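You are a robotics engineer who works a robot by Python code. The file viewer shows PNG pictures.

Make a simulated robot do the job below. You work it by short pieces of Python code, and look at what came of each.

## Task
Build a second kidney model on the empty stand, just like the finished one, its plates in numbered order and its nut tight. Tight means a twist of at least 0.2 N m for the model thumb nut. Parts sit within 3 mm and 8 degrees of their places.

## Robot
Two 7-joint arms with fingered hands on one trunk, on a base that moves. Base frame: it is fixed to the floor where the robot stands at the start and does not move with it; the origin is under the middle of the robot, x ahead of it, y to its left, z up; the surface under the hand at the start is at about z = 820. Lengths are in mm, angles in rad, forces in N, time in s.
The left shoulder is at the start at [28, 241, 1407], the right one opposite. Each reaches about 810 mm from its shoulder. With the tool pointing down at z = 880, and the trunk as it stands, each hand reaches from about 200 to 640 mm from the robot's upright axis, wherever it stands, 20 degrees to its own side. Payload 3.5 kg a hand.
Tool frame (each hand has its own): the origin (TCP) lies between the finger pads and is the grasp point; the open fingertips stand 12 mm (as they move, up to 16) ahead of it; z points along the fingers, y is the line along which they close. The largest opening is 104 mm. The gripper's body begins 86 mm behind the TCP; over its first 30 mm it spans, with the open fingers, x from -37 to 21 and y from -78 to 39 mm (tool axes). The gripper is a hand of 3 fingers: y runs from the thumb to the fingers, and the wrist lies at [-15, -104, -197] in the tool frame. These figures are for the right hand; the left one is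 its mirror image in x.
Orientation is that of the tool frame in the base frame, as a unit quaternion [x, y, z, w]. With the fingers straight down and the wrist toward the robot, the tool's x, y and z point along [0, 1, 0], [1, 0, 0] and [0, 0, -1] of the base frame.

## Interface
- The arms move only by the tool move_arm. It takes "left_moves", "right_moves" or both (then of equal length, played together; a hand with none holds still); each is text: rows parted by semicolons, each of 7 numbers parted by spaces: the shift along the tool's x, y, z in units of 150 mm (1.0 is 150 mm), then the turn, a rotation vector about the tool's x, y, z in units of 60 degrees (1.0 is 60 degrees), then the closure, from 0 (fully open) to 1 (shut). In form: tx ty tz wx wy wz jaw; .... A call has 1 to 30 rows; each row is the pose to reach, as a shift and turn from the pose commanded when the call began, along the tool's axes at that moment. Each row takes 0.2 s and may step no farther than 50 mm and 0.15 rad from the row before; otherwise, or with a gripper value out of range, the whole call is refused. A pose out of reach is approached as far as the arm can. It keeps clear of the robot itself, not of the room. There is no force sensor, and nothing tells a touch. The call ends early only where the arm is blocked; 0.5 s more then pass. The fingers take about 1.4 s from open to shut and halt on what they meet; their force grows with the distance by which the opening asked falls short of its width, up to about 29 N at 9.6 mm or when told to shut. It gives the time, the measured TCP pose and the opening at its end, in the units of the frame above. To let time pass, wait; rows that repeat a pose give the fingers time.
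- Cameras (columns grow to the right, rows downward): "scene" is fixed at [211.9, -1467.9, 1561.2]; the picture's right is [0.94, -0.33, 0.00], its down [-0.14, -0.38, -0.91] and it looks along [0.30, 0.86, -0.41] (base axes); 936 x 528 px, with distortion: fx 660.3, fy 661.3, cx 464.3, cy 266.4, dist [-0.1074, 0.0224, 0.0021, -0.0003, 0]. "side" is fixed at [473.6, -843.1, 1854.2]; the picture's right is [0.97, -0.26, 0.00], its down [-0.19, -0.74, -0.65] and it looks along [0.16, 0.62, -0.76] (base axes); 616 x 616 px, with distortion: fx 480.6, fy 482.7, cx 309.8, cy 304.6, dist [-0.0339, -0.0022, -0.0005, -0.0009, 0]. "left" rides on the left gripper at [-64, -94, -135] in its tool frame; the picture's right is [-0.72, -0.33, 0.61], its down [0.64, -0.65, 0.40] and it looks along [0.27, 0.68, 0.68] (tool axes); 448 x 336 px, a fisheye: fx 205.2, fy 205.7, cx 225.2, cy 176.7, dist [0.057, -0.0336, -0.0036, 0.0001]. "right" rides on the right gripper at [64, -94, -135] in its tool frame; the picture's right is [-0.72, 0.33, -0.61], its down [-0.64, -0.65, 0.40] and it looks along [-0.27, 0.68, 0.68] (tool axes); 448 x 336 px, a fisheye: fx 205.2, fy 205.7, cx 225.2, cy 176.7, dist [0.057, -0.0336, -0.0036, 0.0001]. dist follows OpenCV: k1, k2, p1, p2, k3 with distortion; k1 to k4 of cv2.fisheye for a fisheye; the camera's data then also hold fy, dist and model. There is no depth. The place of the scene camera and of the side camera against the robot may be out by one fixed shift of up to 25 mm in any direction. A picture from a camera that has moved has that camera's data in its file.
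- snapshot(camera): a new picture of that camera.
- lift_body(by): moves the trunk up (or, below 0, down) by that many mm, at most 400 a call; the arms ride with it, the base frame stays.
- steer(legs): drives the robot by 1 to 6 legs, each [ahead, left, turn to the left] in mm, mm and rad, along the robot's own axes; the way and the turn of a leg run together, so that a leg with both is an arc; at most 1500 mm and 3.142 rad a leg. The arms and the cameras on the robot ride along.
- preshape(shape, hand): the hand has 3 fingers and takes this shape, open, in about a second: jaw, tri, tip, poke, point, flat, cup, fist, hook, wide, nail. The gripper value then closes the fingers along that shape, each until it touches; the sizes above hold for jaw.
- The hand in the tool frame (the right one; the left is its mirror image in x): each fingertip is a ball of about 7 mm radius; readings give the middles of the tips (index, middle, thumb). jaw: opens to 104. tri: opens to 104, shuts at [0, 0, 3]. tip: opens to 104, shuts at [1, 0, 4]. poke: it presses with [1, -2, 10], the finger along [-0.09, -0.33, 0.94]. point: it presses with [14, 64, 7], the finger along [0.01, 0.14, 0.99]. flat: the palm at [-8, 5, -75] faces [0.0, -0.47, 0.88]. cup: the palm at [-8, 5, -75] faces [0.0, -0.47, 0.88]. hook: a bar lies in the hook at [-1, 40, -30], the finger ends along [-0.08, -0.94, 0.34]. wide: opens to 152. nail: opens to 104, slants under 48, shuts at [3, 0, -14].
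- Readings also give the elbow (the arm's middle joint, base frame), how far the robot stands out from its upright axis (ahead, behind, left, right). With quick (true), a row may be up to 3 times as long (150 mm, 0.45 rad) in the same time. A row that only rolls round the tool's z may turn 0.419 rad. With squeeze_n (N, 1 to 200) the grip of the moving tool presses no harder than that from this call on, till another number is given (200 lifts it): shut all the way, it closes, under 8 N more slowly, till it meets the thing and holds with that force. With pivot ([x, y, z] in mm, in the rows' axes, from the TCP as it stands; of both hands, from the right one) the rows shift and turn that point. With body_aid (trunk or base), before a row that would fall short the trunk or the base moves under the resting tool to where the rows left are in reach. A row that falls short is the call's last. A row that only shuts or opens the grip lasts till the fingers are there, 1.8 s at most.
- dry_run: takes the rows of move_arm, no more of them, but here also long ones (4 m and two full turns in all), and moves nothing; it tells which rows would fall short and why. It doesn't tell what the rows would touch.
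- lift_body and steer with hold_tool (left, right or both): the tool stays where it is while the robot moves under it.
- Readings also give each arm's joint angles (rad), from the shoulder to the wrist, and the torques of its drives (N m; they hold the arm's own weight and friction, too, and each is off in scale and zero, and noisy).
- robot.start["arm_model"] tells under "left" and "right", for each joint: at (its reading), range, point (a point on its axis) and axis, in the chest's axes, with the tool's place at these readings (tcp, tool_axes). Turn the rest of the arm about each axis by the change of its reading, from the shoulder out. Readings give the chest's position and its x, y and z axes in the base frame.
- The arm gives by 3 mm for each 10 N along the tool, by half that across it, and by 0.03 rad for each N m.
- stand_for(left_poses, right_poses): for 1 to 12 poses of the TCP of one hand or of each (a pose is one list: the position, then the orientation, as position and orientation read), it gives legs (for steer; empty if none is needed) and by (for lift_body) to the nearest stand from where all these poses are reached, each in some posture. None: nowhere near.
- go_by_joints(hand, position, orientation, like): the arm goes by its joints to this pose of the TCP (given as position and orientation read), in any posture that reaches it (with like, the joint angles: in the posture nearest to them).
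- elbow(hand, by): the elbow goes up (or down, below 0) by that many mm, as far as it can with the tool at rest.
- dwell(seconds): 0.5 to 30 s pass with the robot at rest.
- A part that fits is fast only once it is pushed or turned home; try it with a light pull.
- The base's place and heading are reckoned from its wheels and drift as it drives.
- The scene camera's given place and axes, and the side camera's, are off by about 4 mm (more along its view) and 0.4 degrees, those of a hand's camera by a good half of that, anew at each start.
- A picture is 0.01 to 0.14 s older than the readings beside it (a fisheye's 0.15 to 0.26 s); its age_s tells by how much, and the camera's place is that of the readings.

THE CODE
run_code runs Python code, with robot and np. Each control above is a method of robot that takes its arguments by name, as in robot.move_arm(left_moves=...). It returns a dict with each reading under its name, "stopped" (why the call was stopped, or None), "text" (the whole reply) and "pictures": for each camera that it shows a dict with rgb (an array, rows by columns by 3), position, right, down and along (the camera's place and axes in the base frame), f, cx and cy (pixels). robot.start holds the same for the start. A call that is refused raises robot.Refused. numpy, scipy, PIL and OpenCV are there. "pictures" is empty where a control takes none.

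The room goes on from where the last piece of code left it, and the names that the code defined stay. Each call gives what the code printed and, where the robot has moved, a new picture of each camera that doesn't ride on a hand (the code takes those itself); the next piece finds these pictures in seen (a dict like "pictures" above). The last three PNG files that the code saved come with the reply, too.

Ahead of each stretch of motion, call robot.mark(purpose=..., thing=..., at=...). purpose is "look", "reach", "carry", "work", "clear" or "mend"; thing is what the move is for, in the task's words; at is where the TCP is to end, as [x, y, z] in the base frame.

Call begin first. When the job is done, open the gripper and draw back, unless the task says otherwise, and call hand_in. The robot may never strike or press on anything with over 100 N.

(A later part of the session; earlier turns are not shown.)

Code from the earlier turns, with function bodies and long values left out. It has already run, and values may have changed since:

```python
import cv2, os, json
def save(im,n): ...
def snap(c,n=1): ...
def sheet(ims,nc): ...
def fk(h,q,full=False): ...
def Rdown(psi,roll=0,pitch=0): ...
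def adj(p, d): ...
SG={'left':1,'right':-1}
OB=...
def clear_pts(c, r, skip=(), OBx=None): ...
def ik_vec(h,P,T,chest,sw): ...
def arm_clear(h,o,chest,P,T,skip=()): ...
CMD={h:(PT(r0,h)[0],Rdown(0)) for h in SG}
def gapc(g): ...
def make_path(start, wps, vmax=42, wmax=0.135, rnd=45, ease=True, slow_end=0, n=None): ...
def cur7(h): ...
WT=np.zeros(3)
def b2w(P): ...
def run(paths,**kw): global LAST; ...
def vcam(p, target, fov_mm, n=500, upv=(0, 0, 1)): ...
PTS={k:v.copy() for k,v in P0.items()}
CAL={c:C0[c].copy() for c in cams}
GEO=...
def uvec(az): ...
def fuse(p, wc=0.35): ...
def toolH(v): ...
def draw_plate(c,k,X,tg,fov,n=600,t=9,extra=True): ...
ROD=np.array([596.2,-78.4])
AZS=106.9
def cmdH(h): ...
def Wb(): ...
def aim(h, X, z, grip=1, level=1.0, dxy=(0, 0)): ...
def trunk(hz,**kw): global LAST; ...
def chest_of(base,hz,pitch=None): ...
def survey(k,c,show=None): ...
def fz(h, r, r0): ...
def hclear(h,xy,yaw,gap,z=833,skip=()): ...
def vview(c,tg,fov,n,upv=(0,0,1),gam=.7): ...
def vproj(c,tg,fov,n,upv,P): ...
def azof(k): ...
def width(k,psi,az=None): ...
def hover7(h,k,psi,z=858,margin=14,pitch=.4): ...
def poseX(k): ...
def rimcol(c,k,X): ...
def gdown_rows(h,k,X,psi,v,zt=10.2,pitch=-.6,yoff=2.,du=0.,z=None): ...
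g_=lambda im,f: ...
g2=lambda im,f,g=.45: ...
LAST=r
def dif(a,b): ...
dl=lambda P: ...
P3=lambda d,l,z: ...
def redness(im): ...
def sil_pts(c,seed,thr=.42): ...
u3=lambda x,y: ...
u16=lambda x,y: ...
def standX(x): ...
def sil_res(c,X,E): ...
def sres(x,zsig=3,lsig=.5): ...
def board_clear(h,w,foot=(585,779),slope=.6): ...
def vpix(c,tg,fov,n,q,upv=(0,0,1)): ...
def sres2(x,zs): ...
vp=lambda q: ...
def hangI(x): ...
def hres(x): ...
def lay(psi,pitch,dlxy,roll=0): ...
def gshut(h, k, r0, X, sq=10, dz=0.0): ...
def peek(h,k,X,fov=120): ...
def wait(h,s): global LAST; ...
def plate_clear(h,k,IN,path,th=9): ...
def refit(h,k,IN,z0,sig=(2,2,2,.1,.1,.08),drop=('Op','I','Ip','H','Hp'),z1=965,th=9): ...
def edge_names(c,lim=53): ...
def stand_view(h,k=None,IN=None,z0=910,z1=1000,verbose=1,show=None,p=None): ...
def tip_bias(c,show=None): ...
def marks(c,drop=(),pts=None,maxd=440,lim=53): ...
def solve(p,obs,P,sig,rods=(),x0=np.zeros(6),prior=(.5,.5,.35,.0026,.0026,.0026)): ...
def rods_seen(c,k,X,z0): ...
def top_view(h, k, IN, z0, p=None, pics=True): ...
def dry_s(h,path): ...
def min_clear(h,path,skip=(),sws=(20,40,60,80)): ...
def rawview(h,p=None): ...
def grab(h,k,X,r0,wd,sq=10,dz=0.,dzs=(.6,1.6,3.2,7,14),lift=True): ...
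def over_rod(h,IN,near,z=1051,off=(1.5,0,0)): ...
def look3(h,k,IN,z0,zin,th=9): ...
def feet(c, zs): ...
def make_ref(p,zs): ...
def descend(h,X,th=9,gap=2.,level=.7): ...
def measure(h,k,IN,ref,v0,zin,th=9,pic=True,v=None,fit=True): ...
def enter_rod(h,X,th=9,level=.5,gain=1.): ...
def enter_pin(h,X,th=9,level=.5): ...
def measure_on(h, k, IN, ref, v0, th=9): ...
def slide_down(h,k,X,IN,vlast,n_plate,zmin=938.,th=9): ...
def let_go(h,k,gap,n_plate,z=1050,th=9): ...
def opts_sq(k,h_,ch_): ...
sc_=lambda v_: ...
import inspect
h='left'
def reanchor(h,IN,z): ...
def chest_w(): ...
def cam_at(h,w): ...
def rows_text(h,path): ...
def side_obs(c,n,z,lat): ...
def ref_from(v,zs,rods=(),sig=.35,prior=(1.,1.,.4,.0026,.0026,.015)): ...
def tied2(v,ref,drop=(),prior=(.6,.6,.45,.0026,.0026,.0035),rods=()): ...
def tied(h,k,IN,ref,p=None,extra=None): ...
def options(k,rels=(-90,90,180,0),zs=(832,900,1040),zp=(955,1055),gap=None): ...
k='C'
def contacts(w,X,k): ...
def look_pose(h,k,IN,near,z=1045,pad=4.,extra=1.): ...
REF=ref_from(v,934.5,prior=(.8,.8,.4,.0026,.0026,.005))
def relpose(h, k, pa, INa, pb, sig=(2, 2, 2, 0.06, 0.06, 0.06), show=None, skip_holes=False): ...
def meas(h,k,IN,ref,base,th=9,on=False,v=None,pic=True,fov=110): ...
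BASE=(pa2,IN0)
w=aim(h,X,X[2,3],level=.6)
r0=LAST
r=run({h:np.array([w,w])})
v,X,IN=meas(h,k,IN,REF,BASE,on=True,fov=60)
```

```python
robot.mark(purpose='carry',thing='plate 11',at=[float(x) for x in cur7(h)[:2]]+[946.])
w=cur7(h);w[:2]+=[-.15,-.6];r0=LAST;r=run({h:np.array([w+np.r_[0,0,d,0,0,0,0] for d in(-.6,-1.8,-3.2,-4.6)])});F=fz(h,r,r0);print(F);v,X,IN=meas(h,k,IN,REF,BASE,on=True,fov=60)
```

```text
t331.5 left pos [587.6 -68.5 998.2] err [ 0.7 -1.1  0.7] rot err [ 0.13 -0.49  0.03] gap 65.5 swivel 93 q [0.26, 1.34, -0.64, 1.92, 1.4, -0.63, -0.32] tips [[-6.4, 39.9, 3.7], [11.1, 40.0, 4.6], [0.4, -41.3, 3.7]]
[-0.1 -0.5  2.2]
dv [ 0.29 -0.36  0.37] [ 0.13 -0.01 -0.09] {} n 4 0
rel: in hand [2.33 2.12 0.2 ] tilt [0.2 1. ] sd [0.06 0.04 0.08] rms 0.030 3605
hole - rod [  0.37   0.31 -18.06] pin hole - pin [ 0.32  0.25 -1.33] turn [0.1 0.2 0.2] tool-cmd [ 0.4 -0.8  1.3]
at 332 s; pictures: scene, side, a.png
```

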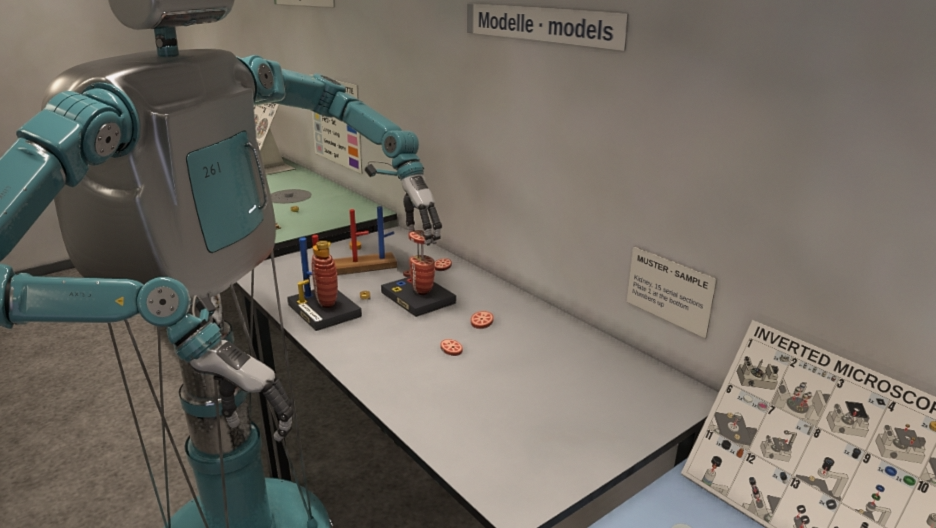

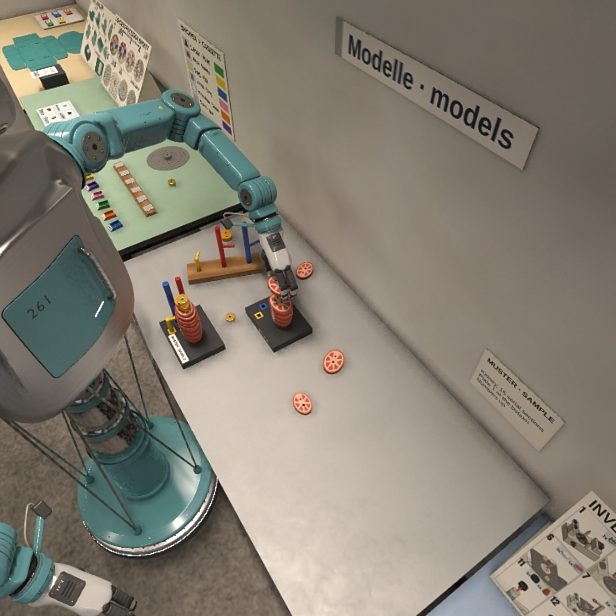

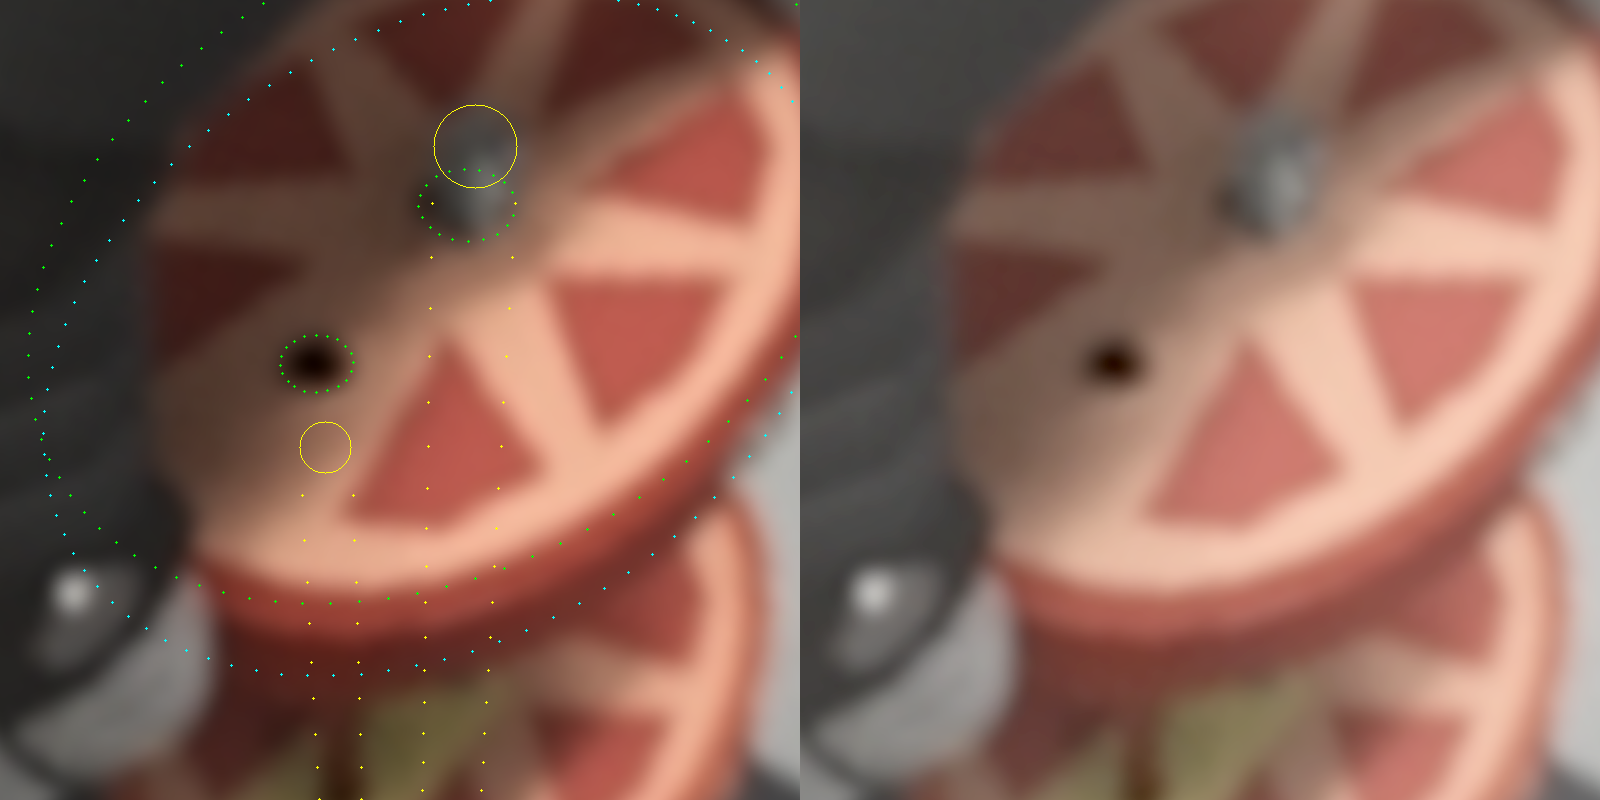

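```python
w=cur7(h);w[:2]+=[-.2,-.15];r0=LAST;z0_=X[2,3];r=run({h:np.array([w+np.r_[0,0,d,0,0,0,0] for d in(-1.6,-4.)])});F=fz(h,r,r0);print(F);v,X,IN=meas(h,k,IN,REF,BASE,on=True,fov=60)
if z0_-X[2,3]>3 and F[2]<3:
    ok=slide_down(h,k,X,IN,v,11)
    if ok: p11=let_go(h,k,86,11,z=1035)
```

```text
t332.2 left pos [587.3 -67.  993.9] err [0.6 0.5 0.4] rot err [ 0.24 -0.47  0.03] gap 65.5 swivel 92 q [0.26, 1.33, -0.65, 1.92, 1.39, -0.63, -0.32] tips [[-6.4, 39.9, 3.7], [11.1, 40.0, 4.6], [0.4, -41.3, 3.7]]
[ 0.3  0.7 -0.4]
dv [ 0.42 -0.52  0.55] [ 0.14  0.02 -0.07] {'pf': [0.4, 0.3]} n 4 0
rel: in hand [ 2.26  1.98 -0.29] tilt [-0.9  1.3] sd [0.07 0.04 0.09] rms 0.052 3403
hole - rod [  0.2    0.4  -21.37] pin hole - pin [ 0.14  0.34 -4.55] turn [ 0.7 -0.7  0.2] tool-cmd [ 0.4 -0.8  1.5]
t333.6 left pos [585.8 -67.6 944.4] err [-0.9 -0.1  1.2] rot err [ 0.13 -0.49  0.03] gap 65.4 swivel 91 q [0.23, 1.22, -0.69, 1.8, 1.36, -0.58, -0.4] tips [[-6.4, 39.9, 3.7], [11.1, 40.0, 4.6], [0.4, -41.3, 3.7]]
force [-0.   0.6  0.3] slip (array([-0.08, -0.05]), np.float64(0.87))
t336.2 left pos [ 586.8  -69.8 1034.1] err [ 0.1 -2.3 -0.9] rot err [-0.19 -0.26  0.03] gap 85.0 swivel 92 q [0.3, 1.39, -0.6, 1.99, 1.43, -0.71, -0.26] tips [[-6.2, 49.8, 4.0], [11.7, 50.4, 4.4], [-1.2, -51.0, 3.2]]
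at 336 s; pictures: scene, side, a.png
```

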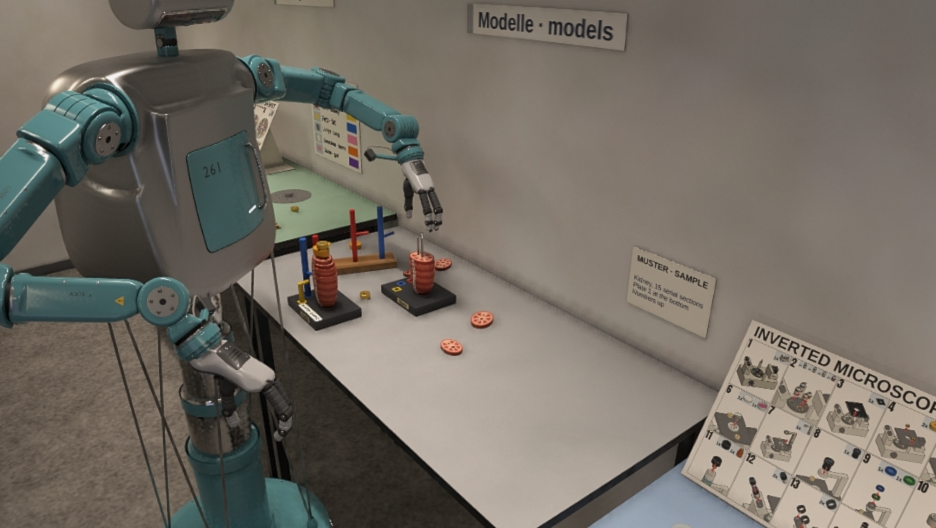

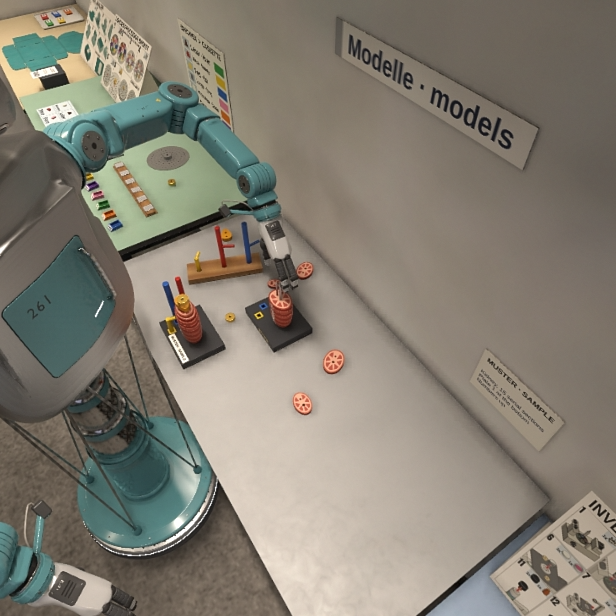

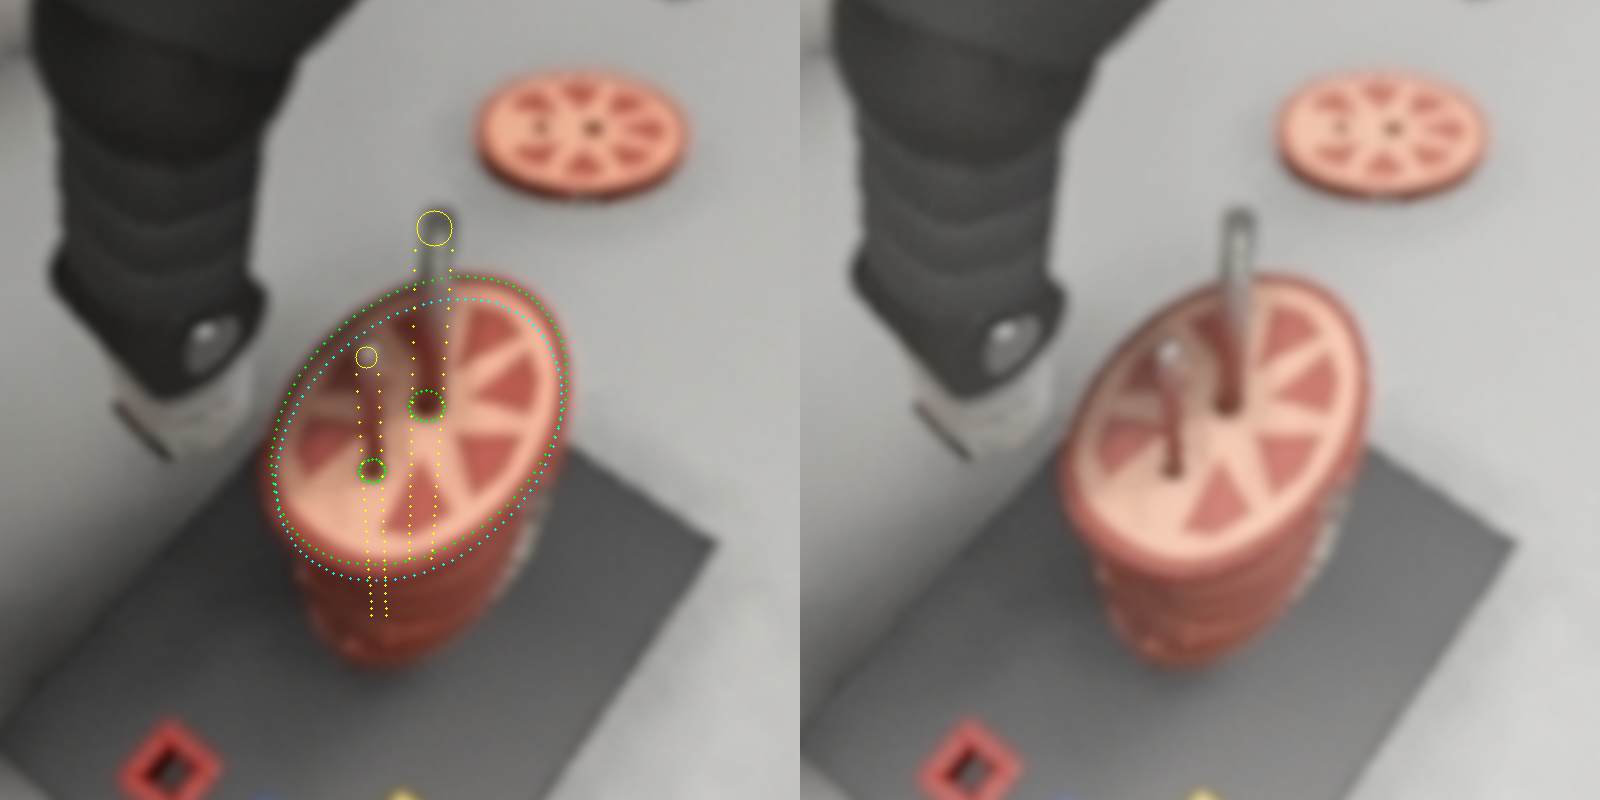

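```python
OB['stack']=((*ROD,850),(*ROD,908),37)
k='B';print(PTS[k],azof(k),GEO[k]);options(k,rels=(-100,-90,-82,90,180,0))
```

```text
[ 699.153 -222.476  829.58 ] 54.063771357744116 (71.5, 51, 4.2, 0)
 yaw -46 832 d [548.] mar [0.77 0.86 0.86] cl [1. 4. 9.] tors [136. 163. 184.] q7 0.05 hand 13 rod
 yaw -46 900 d [509.] mar [0.86 1.01 1.12] cl [52. 58. 66.] tors [153. 190. 216.] q7 0.21 hand 56 rod
 yaw -46 1040 d [452.] mar [0.73 0.9  0.95] cl [138. 166. 178.] tors [187. 228. 254.] q7 0.33 hand 128 rod
 yaw 8 955 d [348.] mar [0.45 0.45 0.45] cl [ 95. 114. 150.] tors [150. 173. 173.] q7 1.43 hand 99 stand
 yaw 8 1055 d [298.] mar [0.12 0.2  0.25] cl [ 97. 133. 204.] tors [163. 170. 170.] q7 1.39 hand 175 wall

 yaw -36 832 d [542.] mar [0.77 0.88 0.92] cl [ 6.  7. 11.] tors [131. 160. 183.] q7 0.46 hand 16 rod
 yaw -36 900 d [503.] mar [0.85 1.01 1.11] cl [53. 58. 66.] tors [149. 187. 215.] q7 0.52 hand 58 rod
 yaw -36 1040 d [445.] mar [0.68 0.83 0.91] cl [134. 166. 190.] tors [182. 225. 252.] q7 0.57 hand 130 rod
 yaw 18 955 d [356.] mar [0.32 0.33 0.4 ] cl [ 92. 110. 149.] tors [148. 173. 174.] q7 1.60 hand 99 stand
 yaw 18 1055 d [307.] mar [0.01 0.07 0.21] cl [ 96. 132. 202.] tors [162. 171. 171.] q7 1.56 hand 176 wall

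 yaw -28 832 d [539.] mar [0.75 0.87 0.94] cl [13. 14. 17.] tors [128. 158. 181.] q7 0.73 hand 23 rod
 yaw -28 900 d [500.] mar [0.84 0.99 1.09] cl [57. 61. 69.] tors [146. 184. 212.] q7 0.74 hand 62 rod
 yaw -28 1040 d [441.] mar [0.63 0.76 0.89] cl [131. 167. 190.] tors [179. 222. 249.] q7 0.74 hand 128 wall
 yaw 26 955 d [364.] mar [0.23 0.23 0.31] cl [ 89. 108. 150.] tors [147. 174. 178.] q7 1.74 hand 99 stand
 yaw 26 1055 d [316.] mar [-0.08 -0.02  0.12] cl [ 97. 132. 198.] tors [162. 175. 175.] q7 1.69 hand 176 wall

 yaw 144 832 d [713.] mar [-1. -1. -1.] cl [121. 121. 121.] tors [138. 138. 138.] q7 -3.12 hand 50 wall
 yaw 144 900 d [684.] mar [-1. -1. -1.] cl [134. 134. 134.] tors [147. 147. 147.] q7 -3.13 hand 50 wall
 yaw 144 1040 d [642.] mar [-1. -1. -1.] cl [132. 132. 132.] tors [161. 161. 161.] q7 -3.13 hand 50 wall
 yaw -162 955 d [517.] mar [0.   0.2  0.39] cl [126. 121. 116.] tors [189. 220. 243.] q7 -2.06 hand 79 wall
 yaw -162 1055 d [485.] mar [-0.16  0.07  0.29] cl [122. 116. 112.] tors [212. 245. 266.] q7 -1.84 hand 79 wall

 yaw -126 832 d [656.] mar [-1. -1. -1.] cl [69. 69. 69.] tors [162. 162. 162.] q7 -2.02 hand 34 wall
 yaw -126 900 d [624.] mar [-1. -1. -1.] cl [91. 91. 91.] tors [173. 173. 173.] q7 -1.97 hand 34 wall
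 yaw -126 1040 d [579.] mar [0.38 0.41 0.41] cl [86. 85. 84.] tors [196. 201. 205.] q7 -1.72 hand 34 wall
 yaw -72 955 d [401.] mar [0.69 0.69 0.69] cl [106. 125. 156.] tors [183. 234. 234.] q7 -0.51 hand 99 stand
 yaw -72 1055 d [358.] mar [0.49 0.49 0.49] cl [110. 159. 193.] tors [211. 232. 232.] q7 -0.33 hand 167 wall

 yaw 54 832 d [610.] mar [-1. -1. -1.] cl [131. 131. 131.] tors [105. 105. 105.] q7 2.03 hand 65 table
 yaw 54 900 d [575.] mar [0.47 0.49 0.49] cl [137. 146. 149.] tors [119. 130. 139.] q7 2.02 hand 85 stand
 yaw 54 1040 d [525.] mar [0.01 0.06 0.16] cl [157. 184. 214.] tors [151. 177. 194.] q7 2.00 hand 122 wall
 yaw 108 955 d [483.] mar [-0.3  -0.17 -0.14] cl [104. 157. 198.] tors [153. 194. 221.] q7 3.00 hand 99 stand
 yaw 108 1055 d [449.] mar [-0.58 -0.4  -0.16] cl [140. 185. 194.] tors [176. 218. 243.] q7 3.11 hand 151 wall
at 336 s; pictures: none, as the robot has not moved
```

```python
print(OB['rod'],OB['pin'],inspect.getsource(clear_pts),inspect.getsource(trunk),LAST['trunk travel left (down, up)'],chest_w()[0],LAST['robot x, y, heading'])
Cb=PTS[k][:2]+uvec(azof(k))[:2]*GEO[k][2];bw=np.array(LAST['robot x, y, heading']);bw=np.r_[b2w(np.r_[bw[:2],0])[:2],bw[2]+WT[2]]
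for hz in(1365,1380,1395):
    chx=chest_of(bw,hz)
    for yaw in(-36,-30,-24):
        P=np.array([[*Cb,832]]);T=np.array([Rdown(yaw)]);o=ik_vec(h,P,T,chx,np.radians([40,60,80]));cl,ct=arm_clear(h,o,chx,P,T)
        W=o['W'][0];ds=[]
        for E in o['E'][0]:
            t=np.clip((PTS['rt']-W)@(E-W)/((E-W)@(E-W)),0,1);ds.append((round(np.linalg.norm(W+t*(E-W)-PTS['rt'])),round(t*np.linalg.norm(E-W))))
        print(hz,yaw,o['d'].round(0),cl.round(0),'axis to rod tip (dist, along)',ds,'wrist',W.round(0),round(np.linalg.norm(W-PTS['rt'])))
# the forearm's real thickness in the fixed cameras
c=adj(snap('scene',3),CAL['scene']);P_,T_,pts,ax=fk(h,LAST['left_joint angles'],True);chp,chR=chest_w();Wn=b2w(np.array(LAST['left_position']))+Wb()[:3,:3]@cmdH(h)[:3,:3]@[15.1,-104.45,-197.25];En=b2w(np.array(LAST['left_elbow']))
tgp=Wn*.7+En*.3;im=vcam(c,tgp,450,900)
for f in(0,.2,.4,.6):
    q,sc=vproj(c,tgp,450,900,(0,0,1),Wn+(En-Wn)*f);cv2.circle(im,tuple(int(x) for x in q[0]),int(sc[0]*(56 if f==0 else 46)),(255,255,0),1)
c2=adj(snap('side',3),CAL['side']);im2=vcam(c2,tgp,450,900)
for f in(0,.2,.4,.6):
    q,sc=vproj(c2,tgp,450,900,(0,0,1),Wn+(En-Wn)*f);cv2.circle(im2,tuple(int(x) for x in q[0]),int(sc[0]*(56 if f==0 else 46)),(255,255,0),1)
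save(np.hstack([im,im2]),'a.png')
```

```text
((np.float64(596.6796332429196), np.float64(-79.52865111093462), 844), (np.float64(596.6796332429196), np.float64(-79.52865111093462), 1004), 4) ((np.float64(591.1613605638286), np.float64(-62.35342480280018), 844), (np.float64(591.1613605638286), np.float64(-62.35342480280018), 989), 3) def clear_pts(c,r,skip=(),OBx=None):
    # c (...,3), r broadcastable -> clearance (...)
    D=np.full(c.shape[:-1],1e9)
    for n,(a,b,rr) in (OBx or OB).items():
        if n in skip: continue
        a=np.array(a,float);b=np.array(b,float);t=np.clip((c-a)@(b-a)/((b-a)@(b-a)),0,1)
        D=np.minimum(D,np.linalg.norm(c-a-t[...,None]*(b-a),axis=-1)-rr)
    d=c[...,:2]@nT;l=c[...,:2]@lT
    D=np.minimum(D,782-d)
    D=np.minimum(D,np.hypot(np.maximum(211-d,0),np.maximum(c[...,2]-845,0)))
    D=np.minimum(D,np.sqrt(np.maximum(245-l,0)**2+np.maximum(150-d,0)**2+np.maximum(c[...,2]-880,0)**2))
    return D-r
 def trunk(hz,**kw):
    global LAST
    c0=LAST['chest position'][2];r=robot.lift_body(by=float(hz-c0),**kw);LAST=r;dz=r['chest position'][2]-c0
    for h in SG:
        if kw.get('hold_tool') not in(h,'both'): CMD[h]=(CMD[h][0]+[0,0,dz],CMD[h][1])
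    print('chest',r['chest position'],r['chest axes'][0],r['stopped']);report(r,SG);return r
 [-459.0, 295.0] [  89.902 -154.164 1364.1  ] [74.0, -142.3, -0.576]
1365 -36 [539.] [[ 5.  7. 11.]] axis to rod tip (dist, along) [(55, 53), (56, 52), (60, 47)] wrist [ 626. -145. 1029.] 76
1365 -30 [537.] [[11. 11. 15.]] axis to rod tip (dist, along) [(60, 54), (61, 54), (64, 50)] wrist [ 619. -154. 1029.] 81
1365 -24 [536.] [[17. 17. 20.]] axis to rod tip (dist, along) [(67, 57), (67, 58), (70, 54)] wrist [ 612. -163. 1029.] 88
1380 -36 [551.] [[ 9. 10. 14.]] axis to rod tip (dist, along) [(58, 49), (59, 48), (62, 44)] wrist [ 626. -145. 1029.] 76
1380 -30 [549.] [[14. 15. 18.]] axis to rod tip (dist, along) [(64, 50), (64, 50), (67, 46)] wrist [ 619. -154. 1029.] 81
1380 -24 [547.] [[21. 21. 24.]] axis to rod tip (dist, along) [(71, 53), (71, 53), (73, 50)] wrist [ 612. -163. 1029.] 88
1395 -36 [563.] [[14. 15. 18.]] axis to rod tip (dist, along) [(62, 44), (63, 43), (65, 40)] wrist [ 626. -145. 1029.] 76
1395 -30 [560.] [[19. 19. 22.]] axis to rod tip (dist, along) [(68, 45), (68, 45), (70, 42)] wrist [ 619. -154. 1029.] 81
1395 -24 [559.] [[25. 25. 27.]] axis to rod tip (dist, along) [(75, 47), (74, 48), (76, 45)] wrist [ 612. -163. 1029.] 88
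at 336 s; pictures: a.png
```

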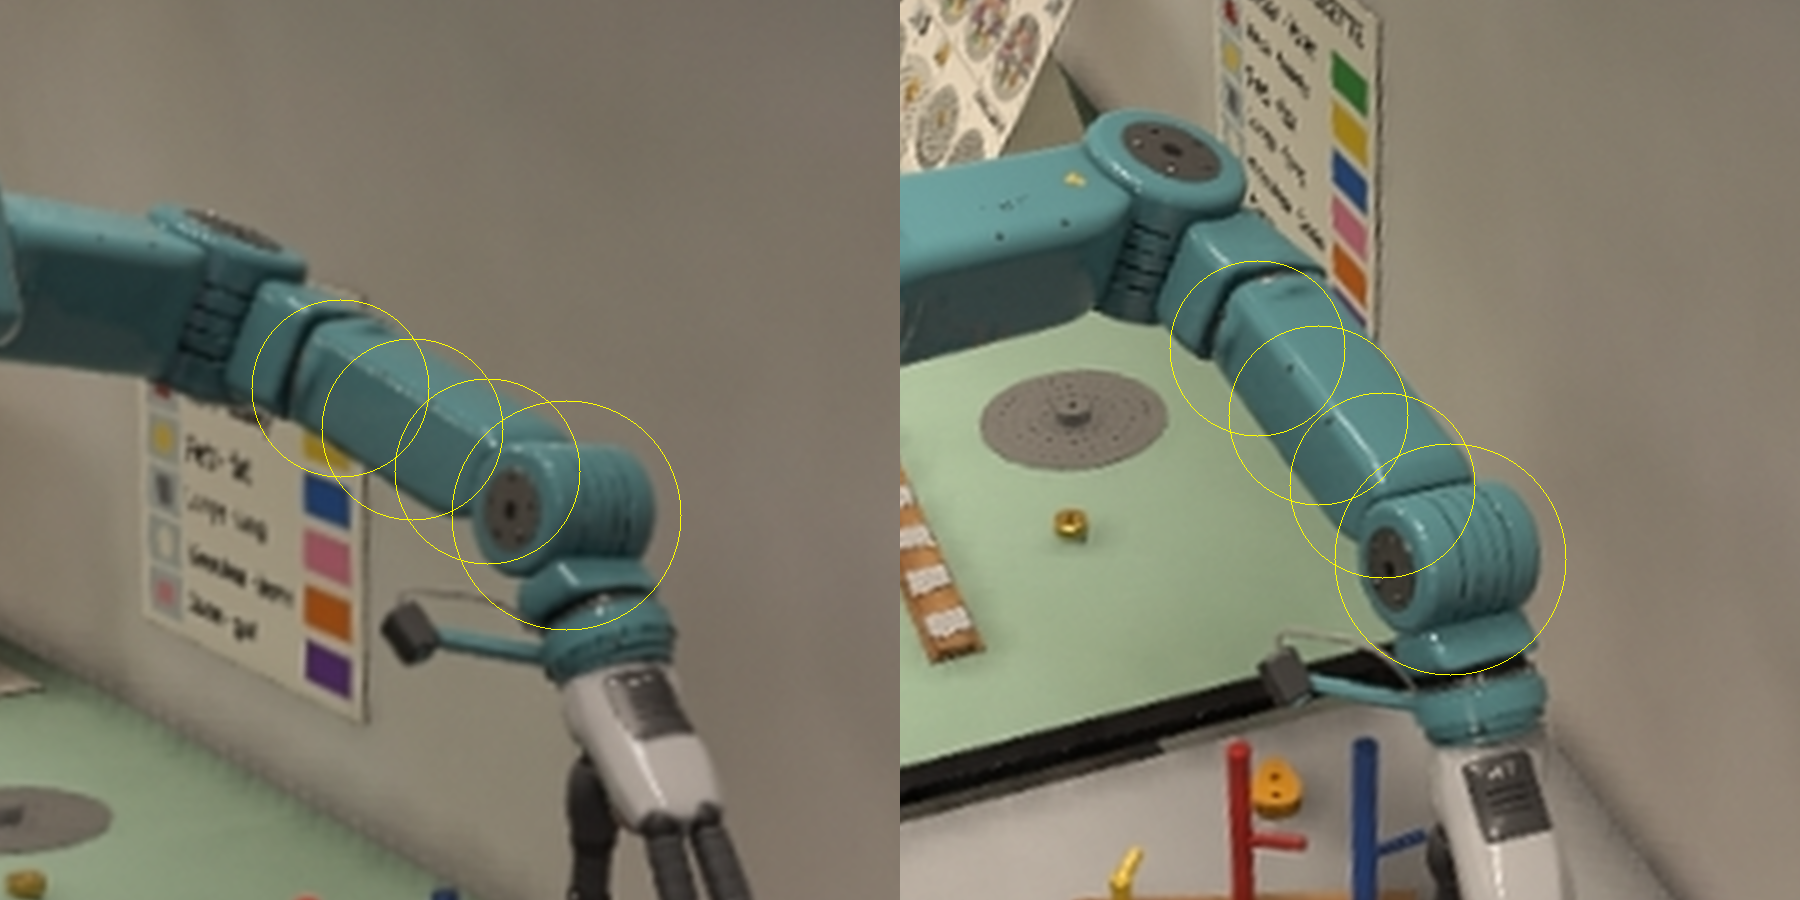

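```python
def opt2(k,rel,chx,zs=(832,1040),zp=(965,1048),P0=None,az=None):
    az=azof(k) if az is None else az;yaw=az+rel;out=''
    for xy,zz,y2,sk,g in((PTS[k][:2]+uvec(az)[:2]*GEO[k][2],zs,yaw,(),width(k,yaw)+11),(ROD,zp,rel+AZS,('rod','pin','stack'),60)):
        for z in zz:
            P=np.array([[*xy,z]]);T=np.array([Rdown(y2)]);o=ik_vec(h,P,T,chx,np.radians([60,80]));cl,ct=arm_clear(h,o,chx,P,T,sk);hc=hclear(h,xy,y2,g,z,sk)
            out+='| y%d d%d m%.2f/%.2f a%d h%d%s '%(round((y2+180)%360-180),o['d'][0],*o['mar'][0],cl[0].min(),hc[0],hc[1][:3])
    return out
for hz in(1365,1390):
    print(hz);chx=chest_of(bw,hz)
    for k_,rels in(('B',(-88,)),('D',(180,90,-90)),('H',(180,-90)),('G',(90,-90,180,0)),('ad',(90,-90,180,0))):
        for rel in rels: print(' ',k_,rel,opt2(k_,rel,chx))
```

```text
1365
  B -88 | y-34 d538 m0.89/0.95 a8 h18rod | y-34 d440 m0.81/0.88 a165 h131rod | y20 d348 m0.28/0.35 a110 h109sta | y20 d308 m0.06/0.19 a129 h176wal 
  D 180 | y52 d514 m0.77/0.81 a74 h11wal | y52 d410 m0.22/0.35 a145 h11wal | y-72 d392 m0.65/0.65 a129 h109sta | y-72 d357 m0.49/0.49 a157 h167wal 
  D 90 | y-38 d539 m0.94/0.94 a22 h22wal | y-38 d441 m0.88/0.62 a115 h22wal | y-162 d509 m0.19/0.39 a114 h79wal | y-162 d482 m0.08/0.30 a112 h79wal 
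  D -90 | y142 d634 m-1.00/-1.00 a34 h-59wal | y142 d553 m-0.17/-0.04 a24 h-59wal | y18 d347 m0.30/0.37 a111 h109sta | y18 d306 m0.08/0.22 a129 h176wal 
  H 180 | y-77 d536 m0.79/0.85 a56 h65tab | y-77 d438 m0.87/0.87 a173 h185rod | y-72 d392 m0.65/0.65 a129 h109sta | y-72 d357 m0.49/0.49 a157 h167wal 
  H -90 | y13 d547 m0.51/0.53 a84 h65tab | y13 d451 m0.11/0.23 a163 h208sta | y18 d347 m0.30/0.37 a111 h109sta | y18 d306 m0.08/0.22 a129 h176wal 
  G 90 | y74 d466 m0.36/0.43 a74 h11pin | y74 d348 m-0.20/-0.02 a145 h83blu | y-162 d509 m0.19/0.39 a114 h79wal | y-162 d482 m0.08/0.30 a112 h79wal 
  G -90 | y-106 d549 m0.64/0.79 a31 h-5blu | y-106 d453 m0.37/0.62 a102 h49wal | y18 d347 m0.30/0.37 a111 h109sta | y18 d306 m0.08/0.22 a129 h176wal 
  G 180 | y164 d570 m-0.13/-0.08 a93 h31sta | y164 d478 m-0.28/-0.05 a86 h36wal | y-72 d392 m0.65/0.65 a129 h109sta | y-72 d357 m0.49/0.49 a157 h167wal 
  G 0 | y-16 d440 m0.74/0.71 a19 h10blu | y-16 d312 m0.30/0.26 a185 h88blu | y108 d475 m-0.20/-0.11 a157 h109sta | y108 d446 m-0.39/-0.15 a181 h151wal 
  ad 90 | y1 d481 m0.52/0.35 a132 h57tab | y1 d368 m0.25/-0.04 a255 h136blu | y-162 d509 m0.19/0.39 a114 h79wal | y-162 d482 m0.08/0.30 a112 h79wal 
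  ad -90 | y-179 d569 m0.15/0.08 a81 h50wal | y-179 d478 m-0.31/-0.10 a113 h50wal | y18 d347 m0.30/0.37 a111 h109sta | y18 d306 m0.08/0.22 a129 h176wal 
  ad 180 | y91 d457 m0.61/0.51 a33 h0red | y91 d336 m0.07/0.07 a198 h110red | y-72 d392 m0.65/0.65 a129 h109sta | y-72 d357 m0.49/0.49 a157 h167wal 
  ad 0 | y-89 d589 m-1.00/-1.00 a137 h28tab | y-89 d501 m0.15/0.09 a165 h100wal | y108 d475 m-0.20/-0.11 a157 h109sta | y108 d446 m-0.39/-0.15 a181 h151wal 
1390
  B -88 | y-34 d557 m0.75/0.75 a14 h18rod | y-34 d452 m0.87/0.95 a180 h131rod | y20 d367 m0.35/0.41 a130 h109sta | y20 d322 m0.13/0.24 a147 h176wal 
  D 180 | y52 d533 m0.86/0.89 a84 h11wal | y52 d421 m0.28/0.39 a146 h11wal | y-72 d409 m0.73/0.73 a141 h109sta | y-72 d369 m0.55/0.55 a173 h167wal 
  D 90 | y-38 d557 m0.76/0.76 a27 h22wal | y-38 d451 m0.91/0.72 a115 h22wal | y-162 d523 m0.22/0.41 a116 h79wal | y-162 d493 m0.11/0.32 a113 h79wal 
  D -90 | y142 d651 m-1.00/-1.00 a35 h-59wal | y142 d563 m-0.09/0.02 a26 h-59wal | y18 d365 m0.37/0.43 a131 h109sta | y18 d320 m0.15/0.27 a147 h176wal 
  H 180 | y-77 d556 m0.71/0.76 a63 h65tab | y-77 d450 m0.94/0.94 a183 h185rod | y-72 d409 m0.73/0.73 a141 h109sta | y-72 d369 m0.55/0.55 a173 h167wal 
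  H -90 | y13 d566 m0.42/0.43 a106 h65tab | y13 d462 m0.18/0.29 a176 h208sta | y18 d365 m0.37/0.43 a131 h109sta | y18 d320 m0.15/0.27 a147 h176wal 
  G 90 | y74 d487 m0.44/0.50 a75 h11pin | y74 d362 m-0.14/0.02 a162 h83blu | y-162 d523 m0.22/0.41 a116 h79wal | y-162 d493 m0.11/0.32 a113 h79wal 
  G -90 | y-106 d566 m0.63/0.63 a36 h-5blu | y-106 d463 m0.40/0.64 a102 h49wal | y18 d365 m0.37/0.43 a131 h109sta | y18 d320 m0.15/0.27 a147 h176wal 
  G 180 | y164 d588 m-1.00/-1.00 a95 h31sta | y164 d489 m-0.23/-0.01 a87 h36wal | y-72 d409 m0.73/0.73 a141 h109sta | y-72 d369 m0.55/0.55 a173 h167wal 
  G 0 | y-16 d461 m0.79/0.78 a23 h10blu | y-16 d326 m0.36/0.32 a191 h88blu | y108 d490 m-0.13/-0.12 a174 h109sta | y108 d458 m-0.33/-0.11 a196 h151wal 
  ad 90 | y1 d498 m0.57/0.41 a136 h57tab | y1 d377 m0.28/0.01 a260 h136blu | y-162 d523 m0.22/0.41 a116 h79wal | y-162 d493 m0.11/0.32 a113 h79wal 
  ad -90 | y-179 d586 m-1.00/-1.00 a81 h50wal | y-179 d487 m-0.27/-0.06 a112 h50wal | y18 d365 m0.37/0.43 a131 h109sta | y18 d320 m0.15/0.27 a147 h176wal 
  ad 180 | y91 d477 m0.68/0.58 a34 h0red | y91 d348 m0.13/0.13 a201 h110red | y-72 d409 m0.73/0.73 a141 h109sta | y-72 d369 m0.55/0.55 a173 h167wal 
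  ad 0 | y-89 d603 m-1.00/-1.00 a140 h28tab | y-89 d508 m0.18/0.16 a164 h100wal | y108 d490 m-0.13/-0.12 a174 h109sta | y108 d458 m-0.33/-0.11 a196 h151wal
at 336 s; pictures: none, as the robot has not moved
```

```python
psi=azof(k)-85;HL=hover7(h,k,psi,z=856,margin=13,pitch=-.6)
robot.mark(purpose='reach',thing='plate 12',at=[float(x) for x in (*HL[:2],831.5)])
r=trunk(1389);w0=cur7(h);print(w0,HL)
path=make_path(w0,[[680,-200,1035,-36,0,-.6,HL[6]],[*HL[:2],950,*HL[3:]],HL],slow_end=4);print(len(path),d:=dry_s(h,path));m=min_clear(h,path)
```

```text
chest [81.6, -147.8, 1389.9] [0.8376, -0.5456, -0.0272] None
t337.2 left pos [ 586.8  -67.5 1059.6] err [ 0.1  0.  -1.2] rot err [-0.21 -0.15  0.03] gap 85.0 swivel 90 q [0.23, 1.36, -0.52, 1.98, 1.42, -0.74, -0.28] tips [[-6.2, 49.8, 4.0], [11.7, 50.4, 4.4], [-1.2, -51.0, 3.2]]
t337.2 right pos [ 177.9 -650.9  992.5] err [ 0.8  1.6 -2.6] rot err [-0.18 -0.62  0.1 ] gap 68.3 swivel 74 q [-0.3, 1.02, -0.09, 2.1, 0.53, -0.92, 0.62] tips [[5.7, 39.8, 4.2], [-10.7, 39.9, 4.1], [-0.4, -41.3, 2.7]]
[ 586.668  -67.546 1060.8    -73.474    0.       0.       0.173] [ 694.419 -209.923  856.     -30.466    0.      -0.6      0.383]
12 every row is in reach
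hand 29 rod at row 11; arm 29 at row 11; torso 178
at 337 s; pictures: scene, side
```

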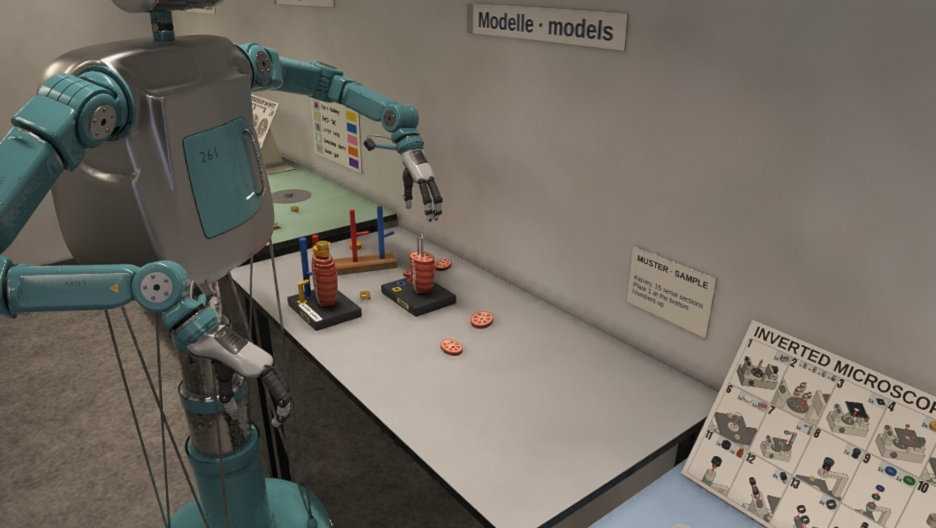

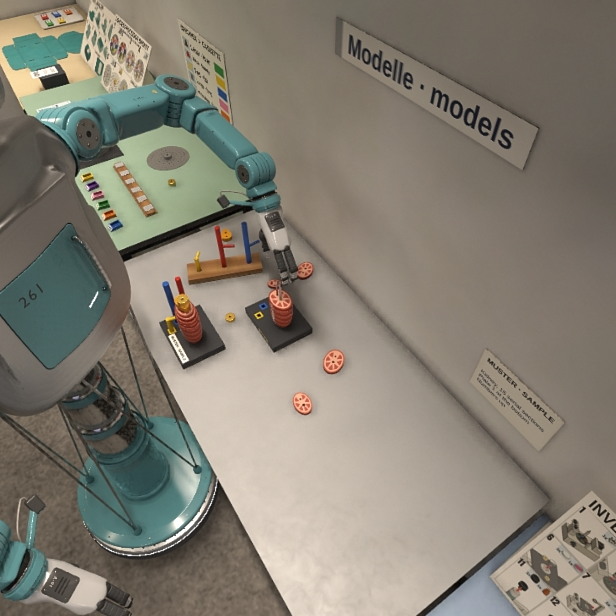

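```python
for h_ in SG: CMD[h_]=(CMD[h_][0]-[0,0,.9],CMD[h_][1])
w0=cur7(h);path=make_path(w0,[[680,-200,1035,-36,0,-.6,HL[6]],[*HL[:2],950,*HL[3:]],HL],slow_end=4)
r=run({h:path});v=rawview(h);print(toolH(v)[:3,3]-b2w(CMD[h][0]))
save(sheet([draw_plate(v['c'],k,poseX(k),PTS[k],130,700,extra=False),vview(v['c'],PTS[k],130,700)],2),'a.png');save(cv2.resize(v['p']['rgb'],None,fx=2,fy=2,interpolation=cv2.INTER_CUBIC),'b.png')
```

```text
t339.9 left pos [ 695.1 -210.9  857.8] err [ 0.7 -1.   1.8] rot err [-0.04  0.19 -0.2 ] gap 65.1 swivel 49 q [0.58, 0.41, -0.7, 0.95, 0.37, -0.65, 0.49] tips [[-5.7, 39.4, 3.9], [10.9, 38.9, 3.6], [-0.2, -40.0, 3.3]]
[ 0.06  -0.995  1.428]
at 340 s; pictures: scene, side, a.png, b.png
```

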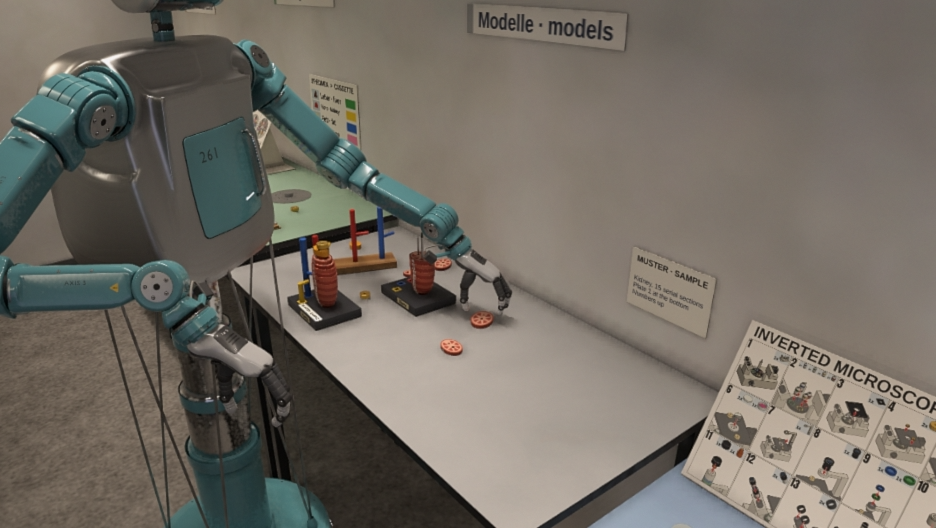

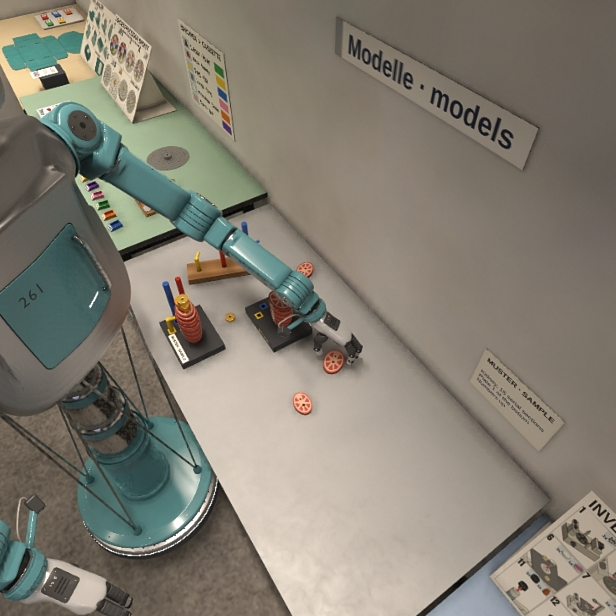

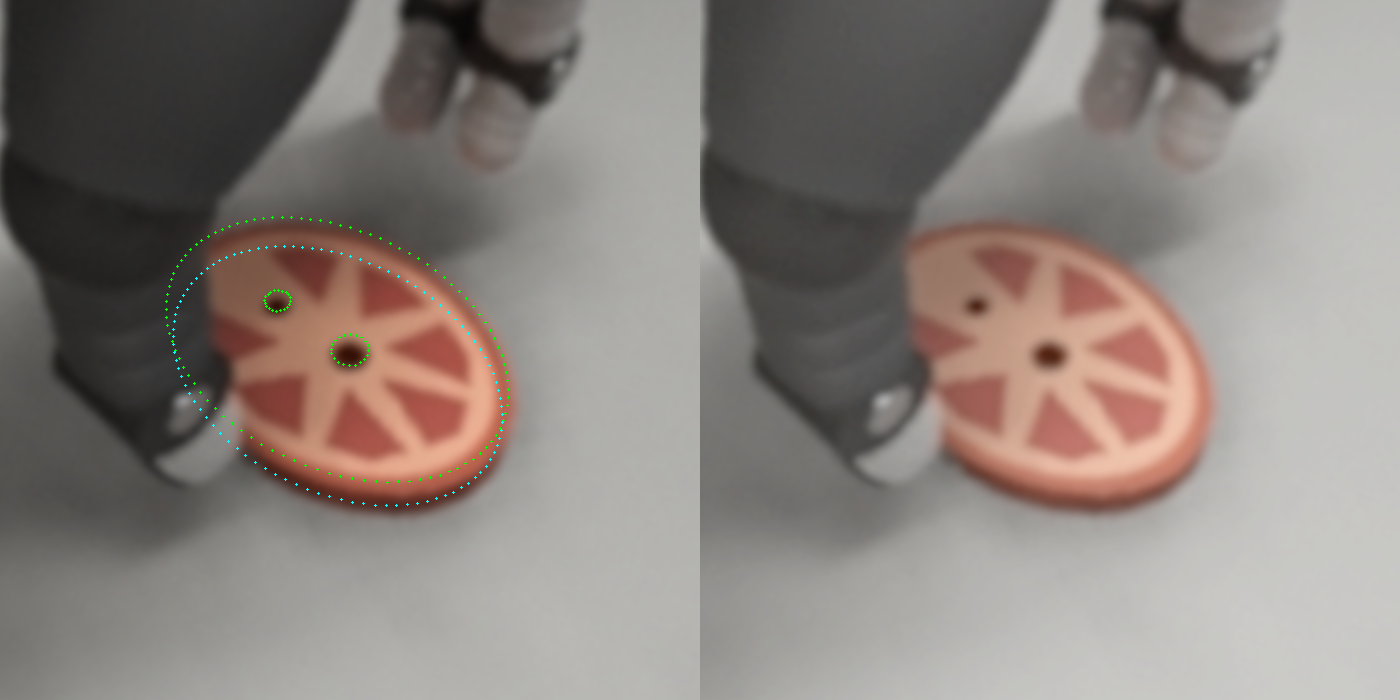

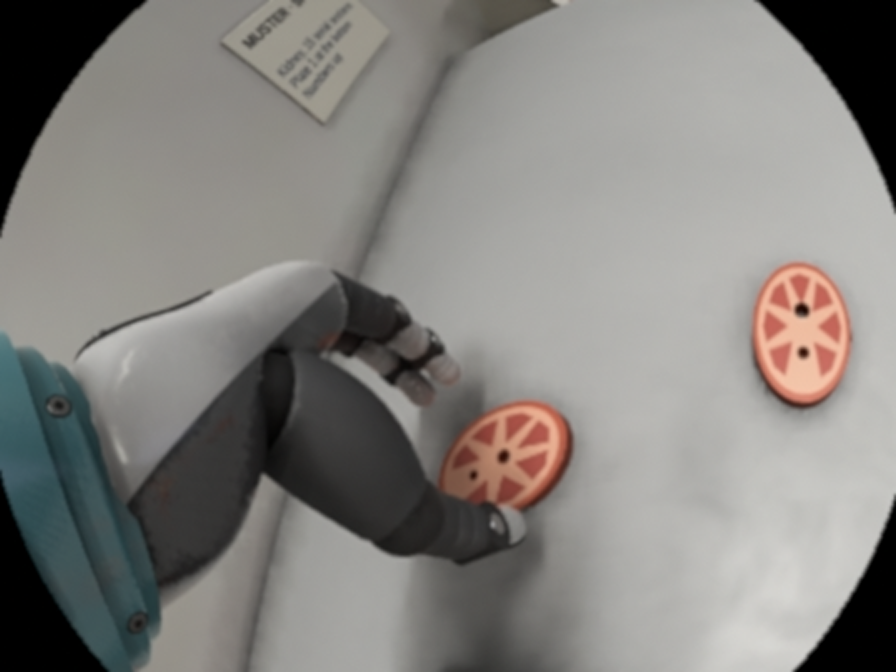

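```python
CMD[h]=(CMD[h][0]+[0,0,1.3],CMD[h][1]);v['p']['cmd']=CMD[h];v=rawview(h,fuse(v['p']));print(toolH(v)[:3,3]-b2w(CMD[h][0]))
g0=GEO[k];sh=[];X=survey(k,v['c'],sh);save(sheet(sh,2),'b.png');print(rimcol(v['c'],k,X))
psi=np.degrees(np.arctan2(X[1,0],X[0,0]))-85;print(psi,width(k,psi))
rows=gdown_rows(h,k,X,psi,v,zt=10.2,du=-.4);rows[:,6]=gapc(width(k,psi)+11);print(rows.round(2));m=min_clear(h,rows);print(d:=dry_s(h,rows));print(contacts(rows[-1],X,k))
if abs(GEO[k][1]-g0[1])<2 and m>10 and d.startswith('every'):
    r0=LAST;r=run({h:rows});print('force',fz(h,r,r0));p=peek(h,k,X)
```

```text
[ 0.06  -0.995  0.583]
B spacing 18.22 az 54.0 [ 698.08 -222.49  829.65] size [71.7 51.4  4.   0. ] err 0.40 n 53
(array([90., 43., 34.], dtype=float32), np.float32(0.47), np.float32(0.37), 4.3)
-31.018096991888015 51.62698049564758
[[ 694.61 -210.67  849.78  -32.55    0.     -0.6     0.4 ]
 [ 694.61 -210.67  840.44  -32.55    0.     -0.6     0.4 ]
 [ 694.61 -210.67  833.94  -32.55    0.     -0.6     0.4 ]
 [ 694.61 -210.67  831.44  -32.55    0.     -0.6     0.4 ]
 [ 694.61 -210.67  830.44  -32.55    0.     -0.6     0.4 ]]
hand 18 rod at row 4; arm 13 at row 4; torso 161
every row is in reach
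[(np.float64(30.6), np.float64(-8.0)), (np.float64(30.6), np.float64(9.0)), (np.float64(-34.3), np.float64(0.0))]
t341.1 left pos [ 695.6 -210.7  831.9] err [ 1.  -0.   1.5] rot err [-0.12  0.13 -0.07] gap 63.3 swivel 50 q [0.62, 0.35, -0.72, 0.76, 0.44, -0.52, 0.38] tips [[-6.0, 37.3, 4.2], [10.8, 37.4, 4.5], [-0.5, -39.3, 2.5]]
force [-3.9  2.6  8.7]
at 341 s; pictures: scene, side, b.png, a.png
```

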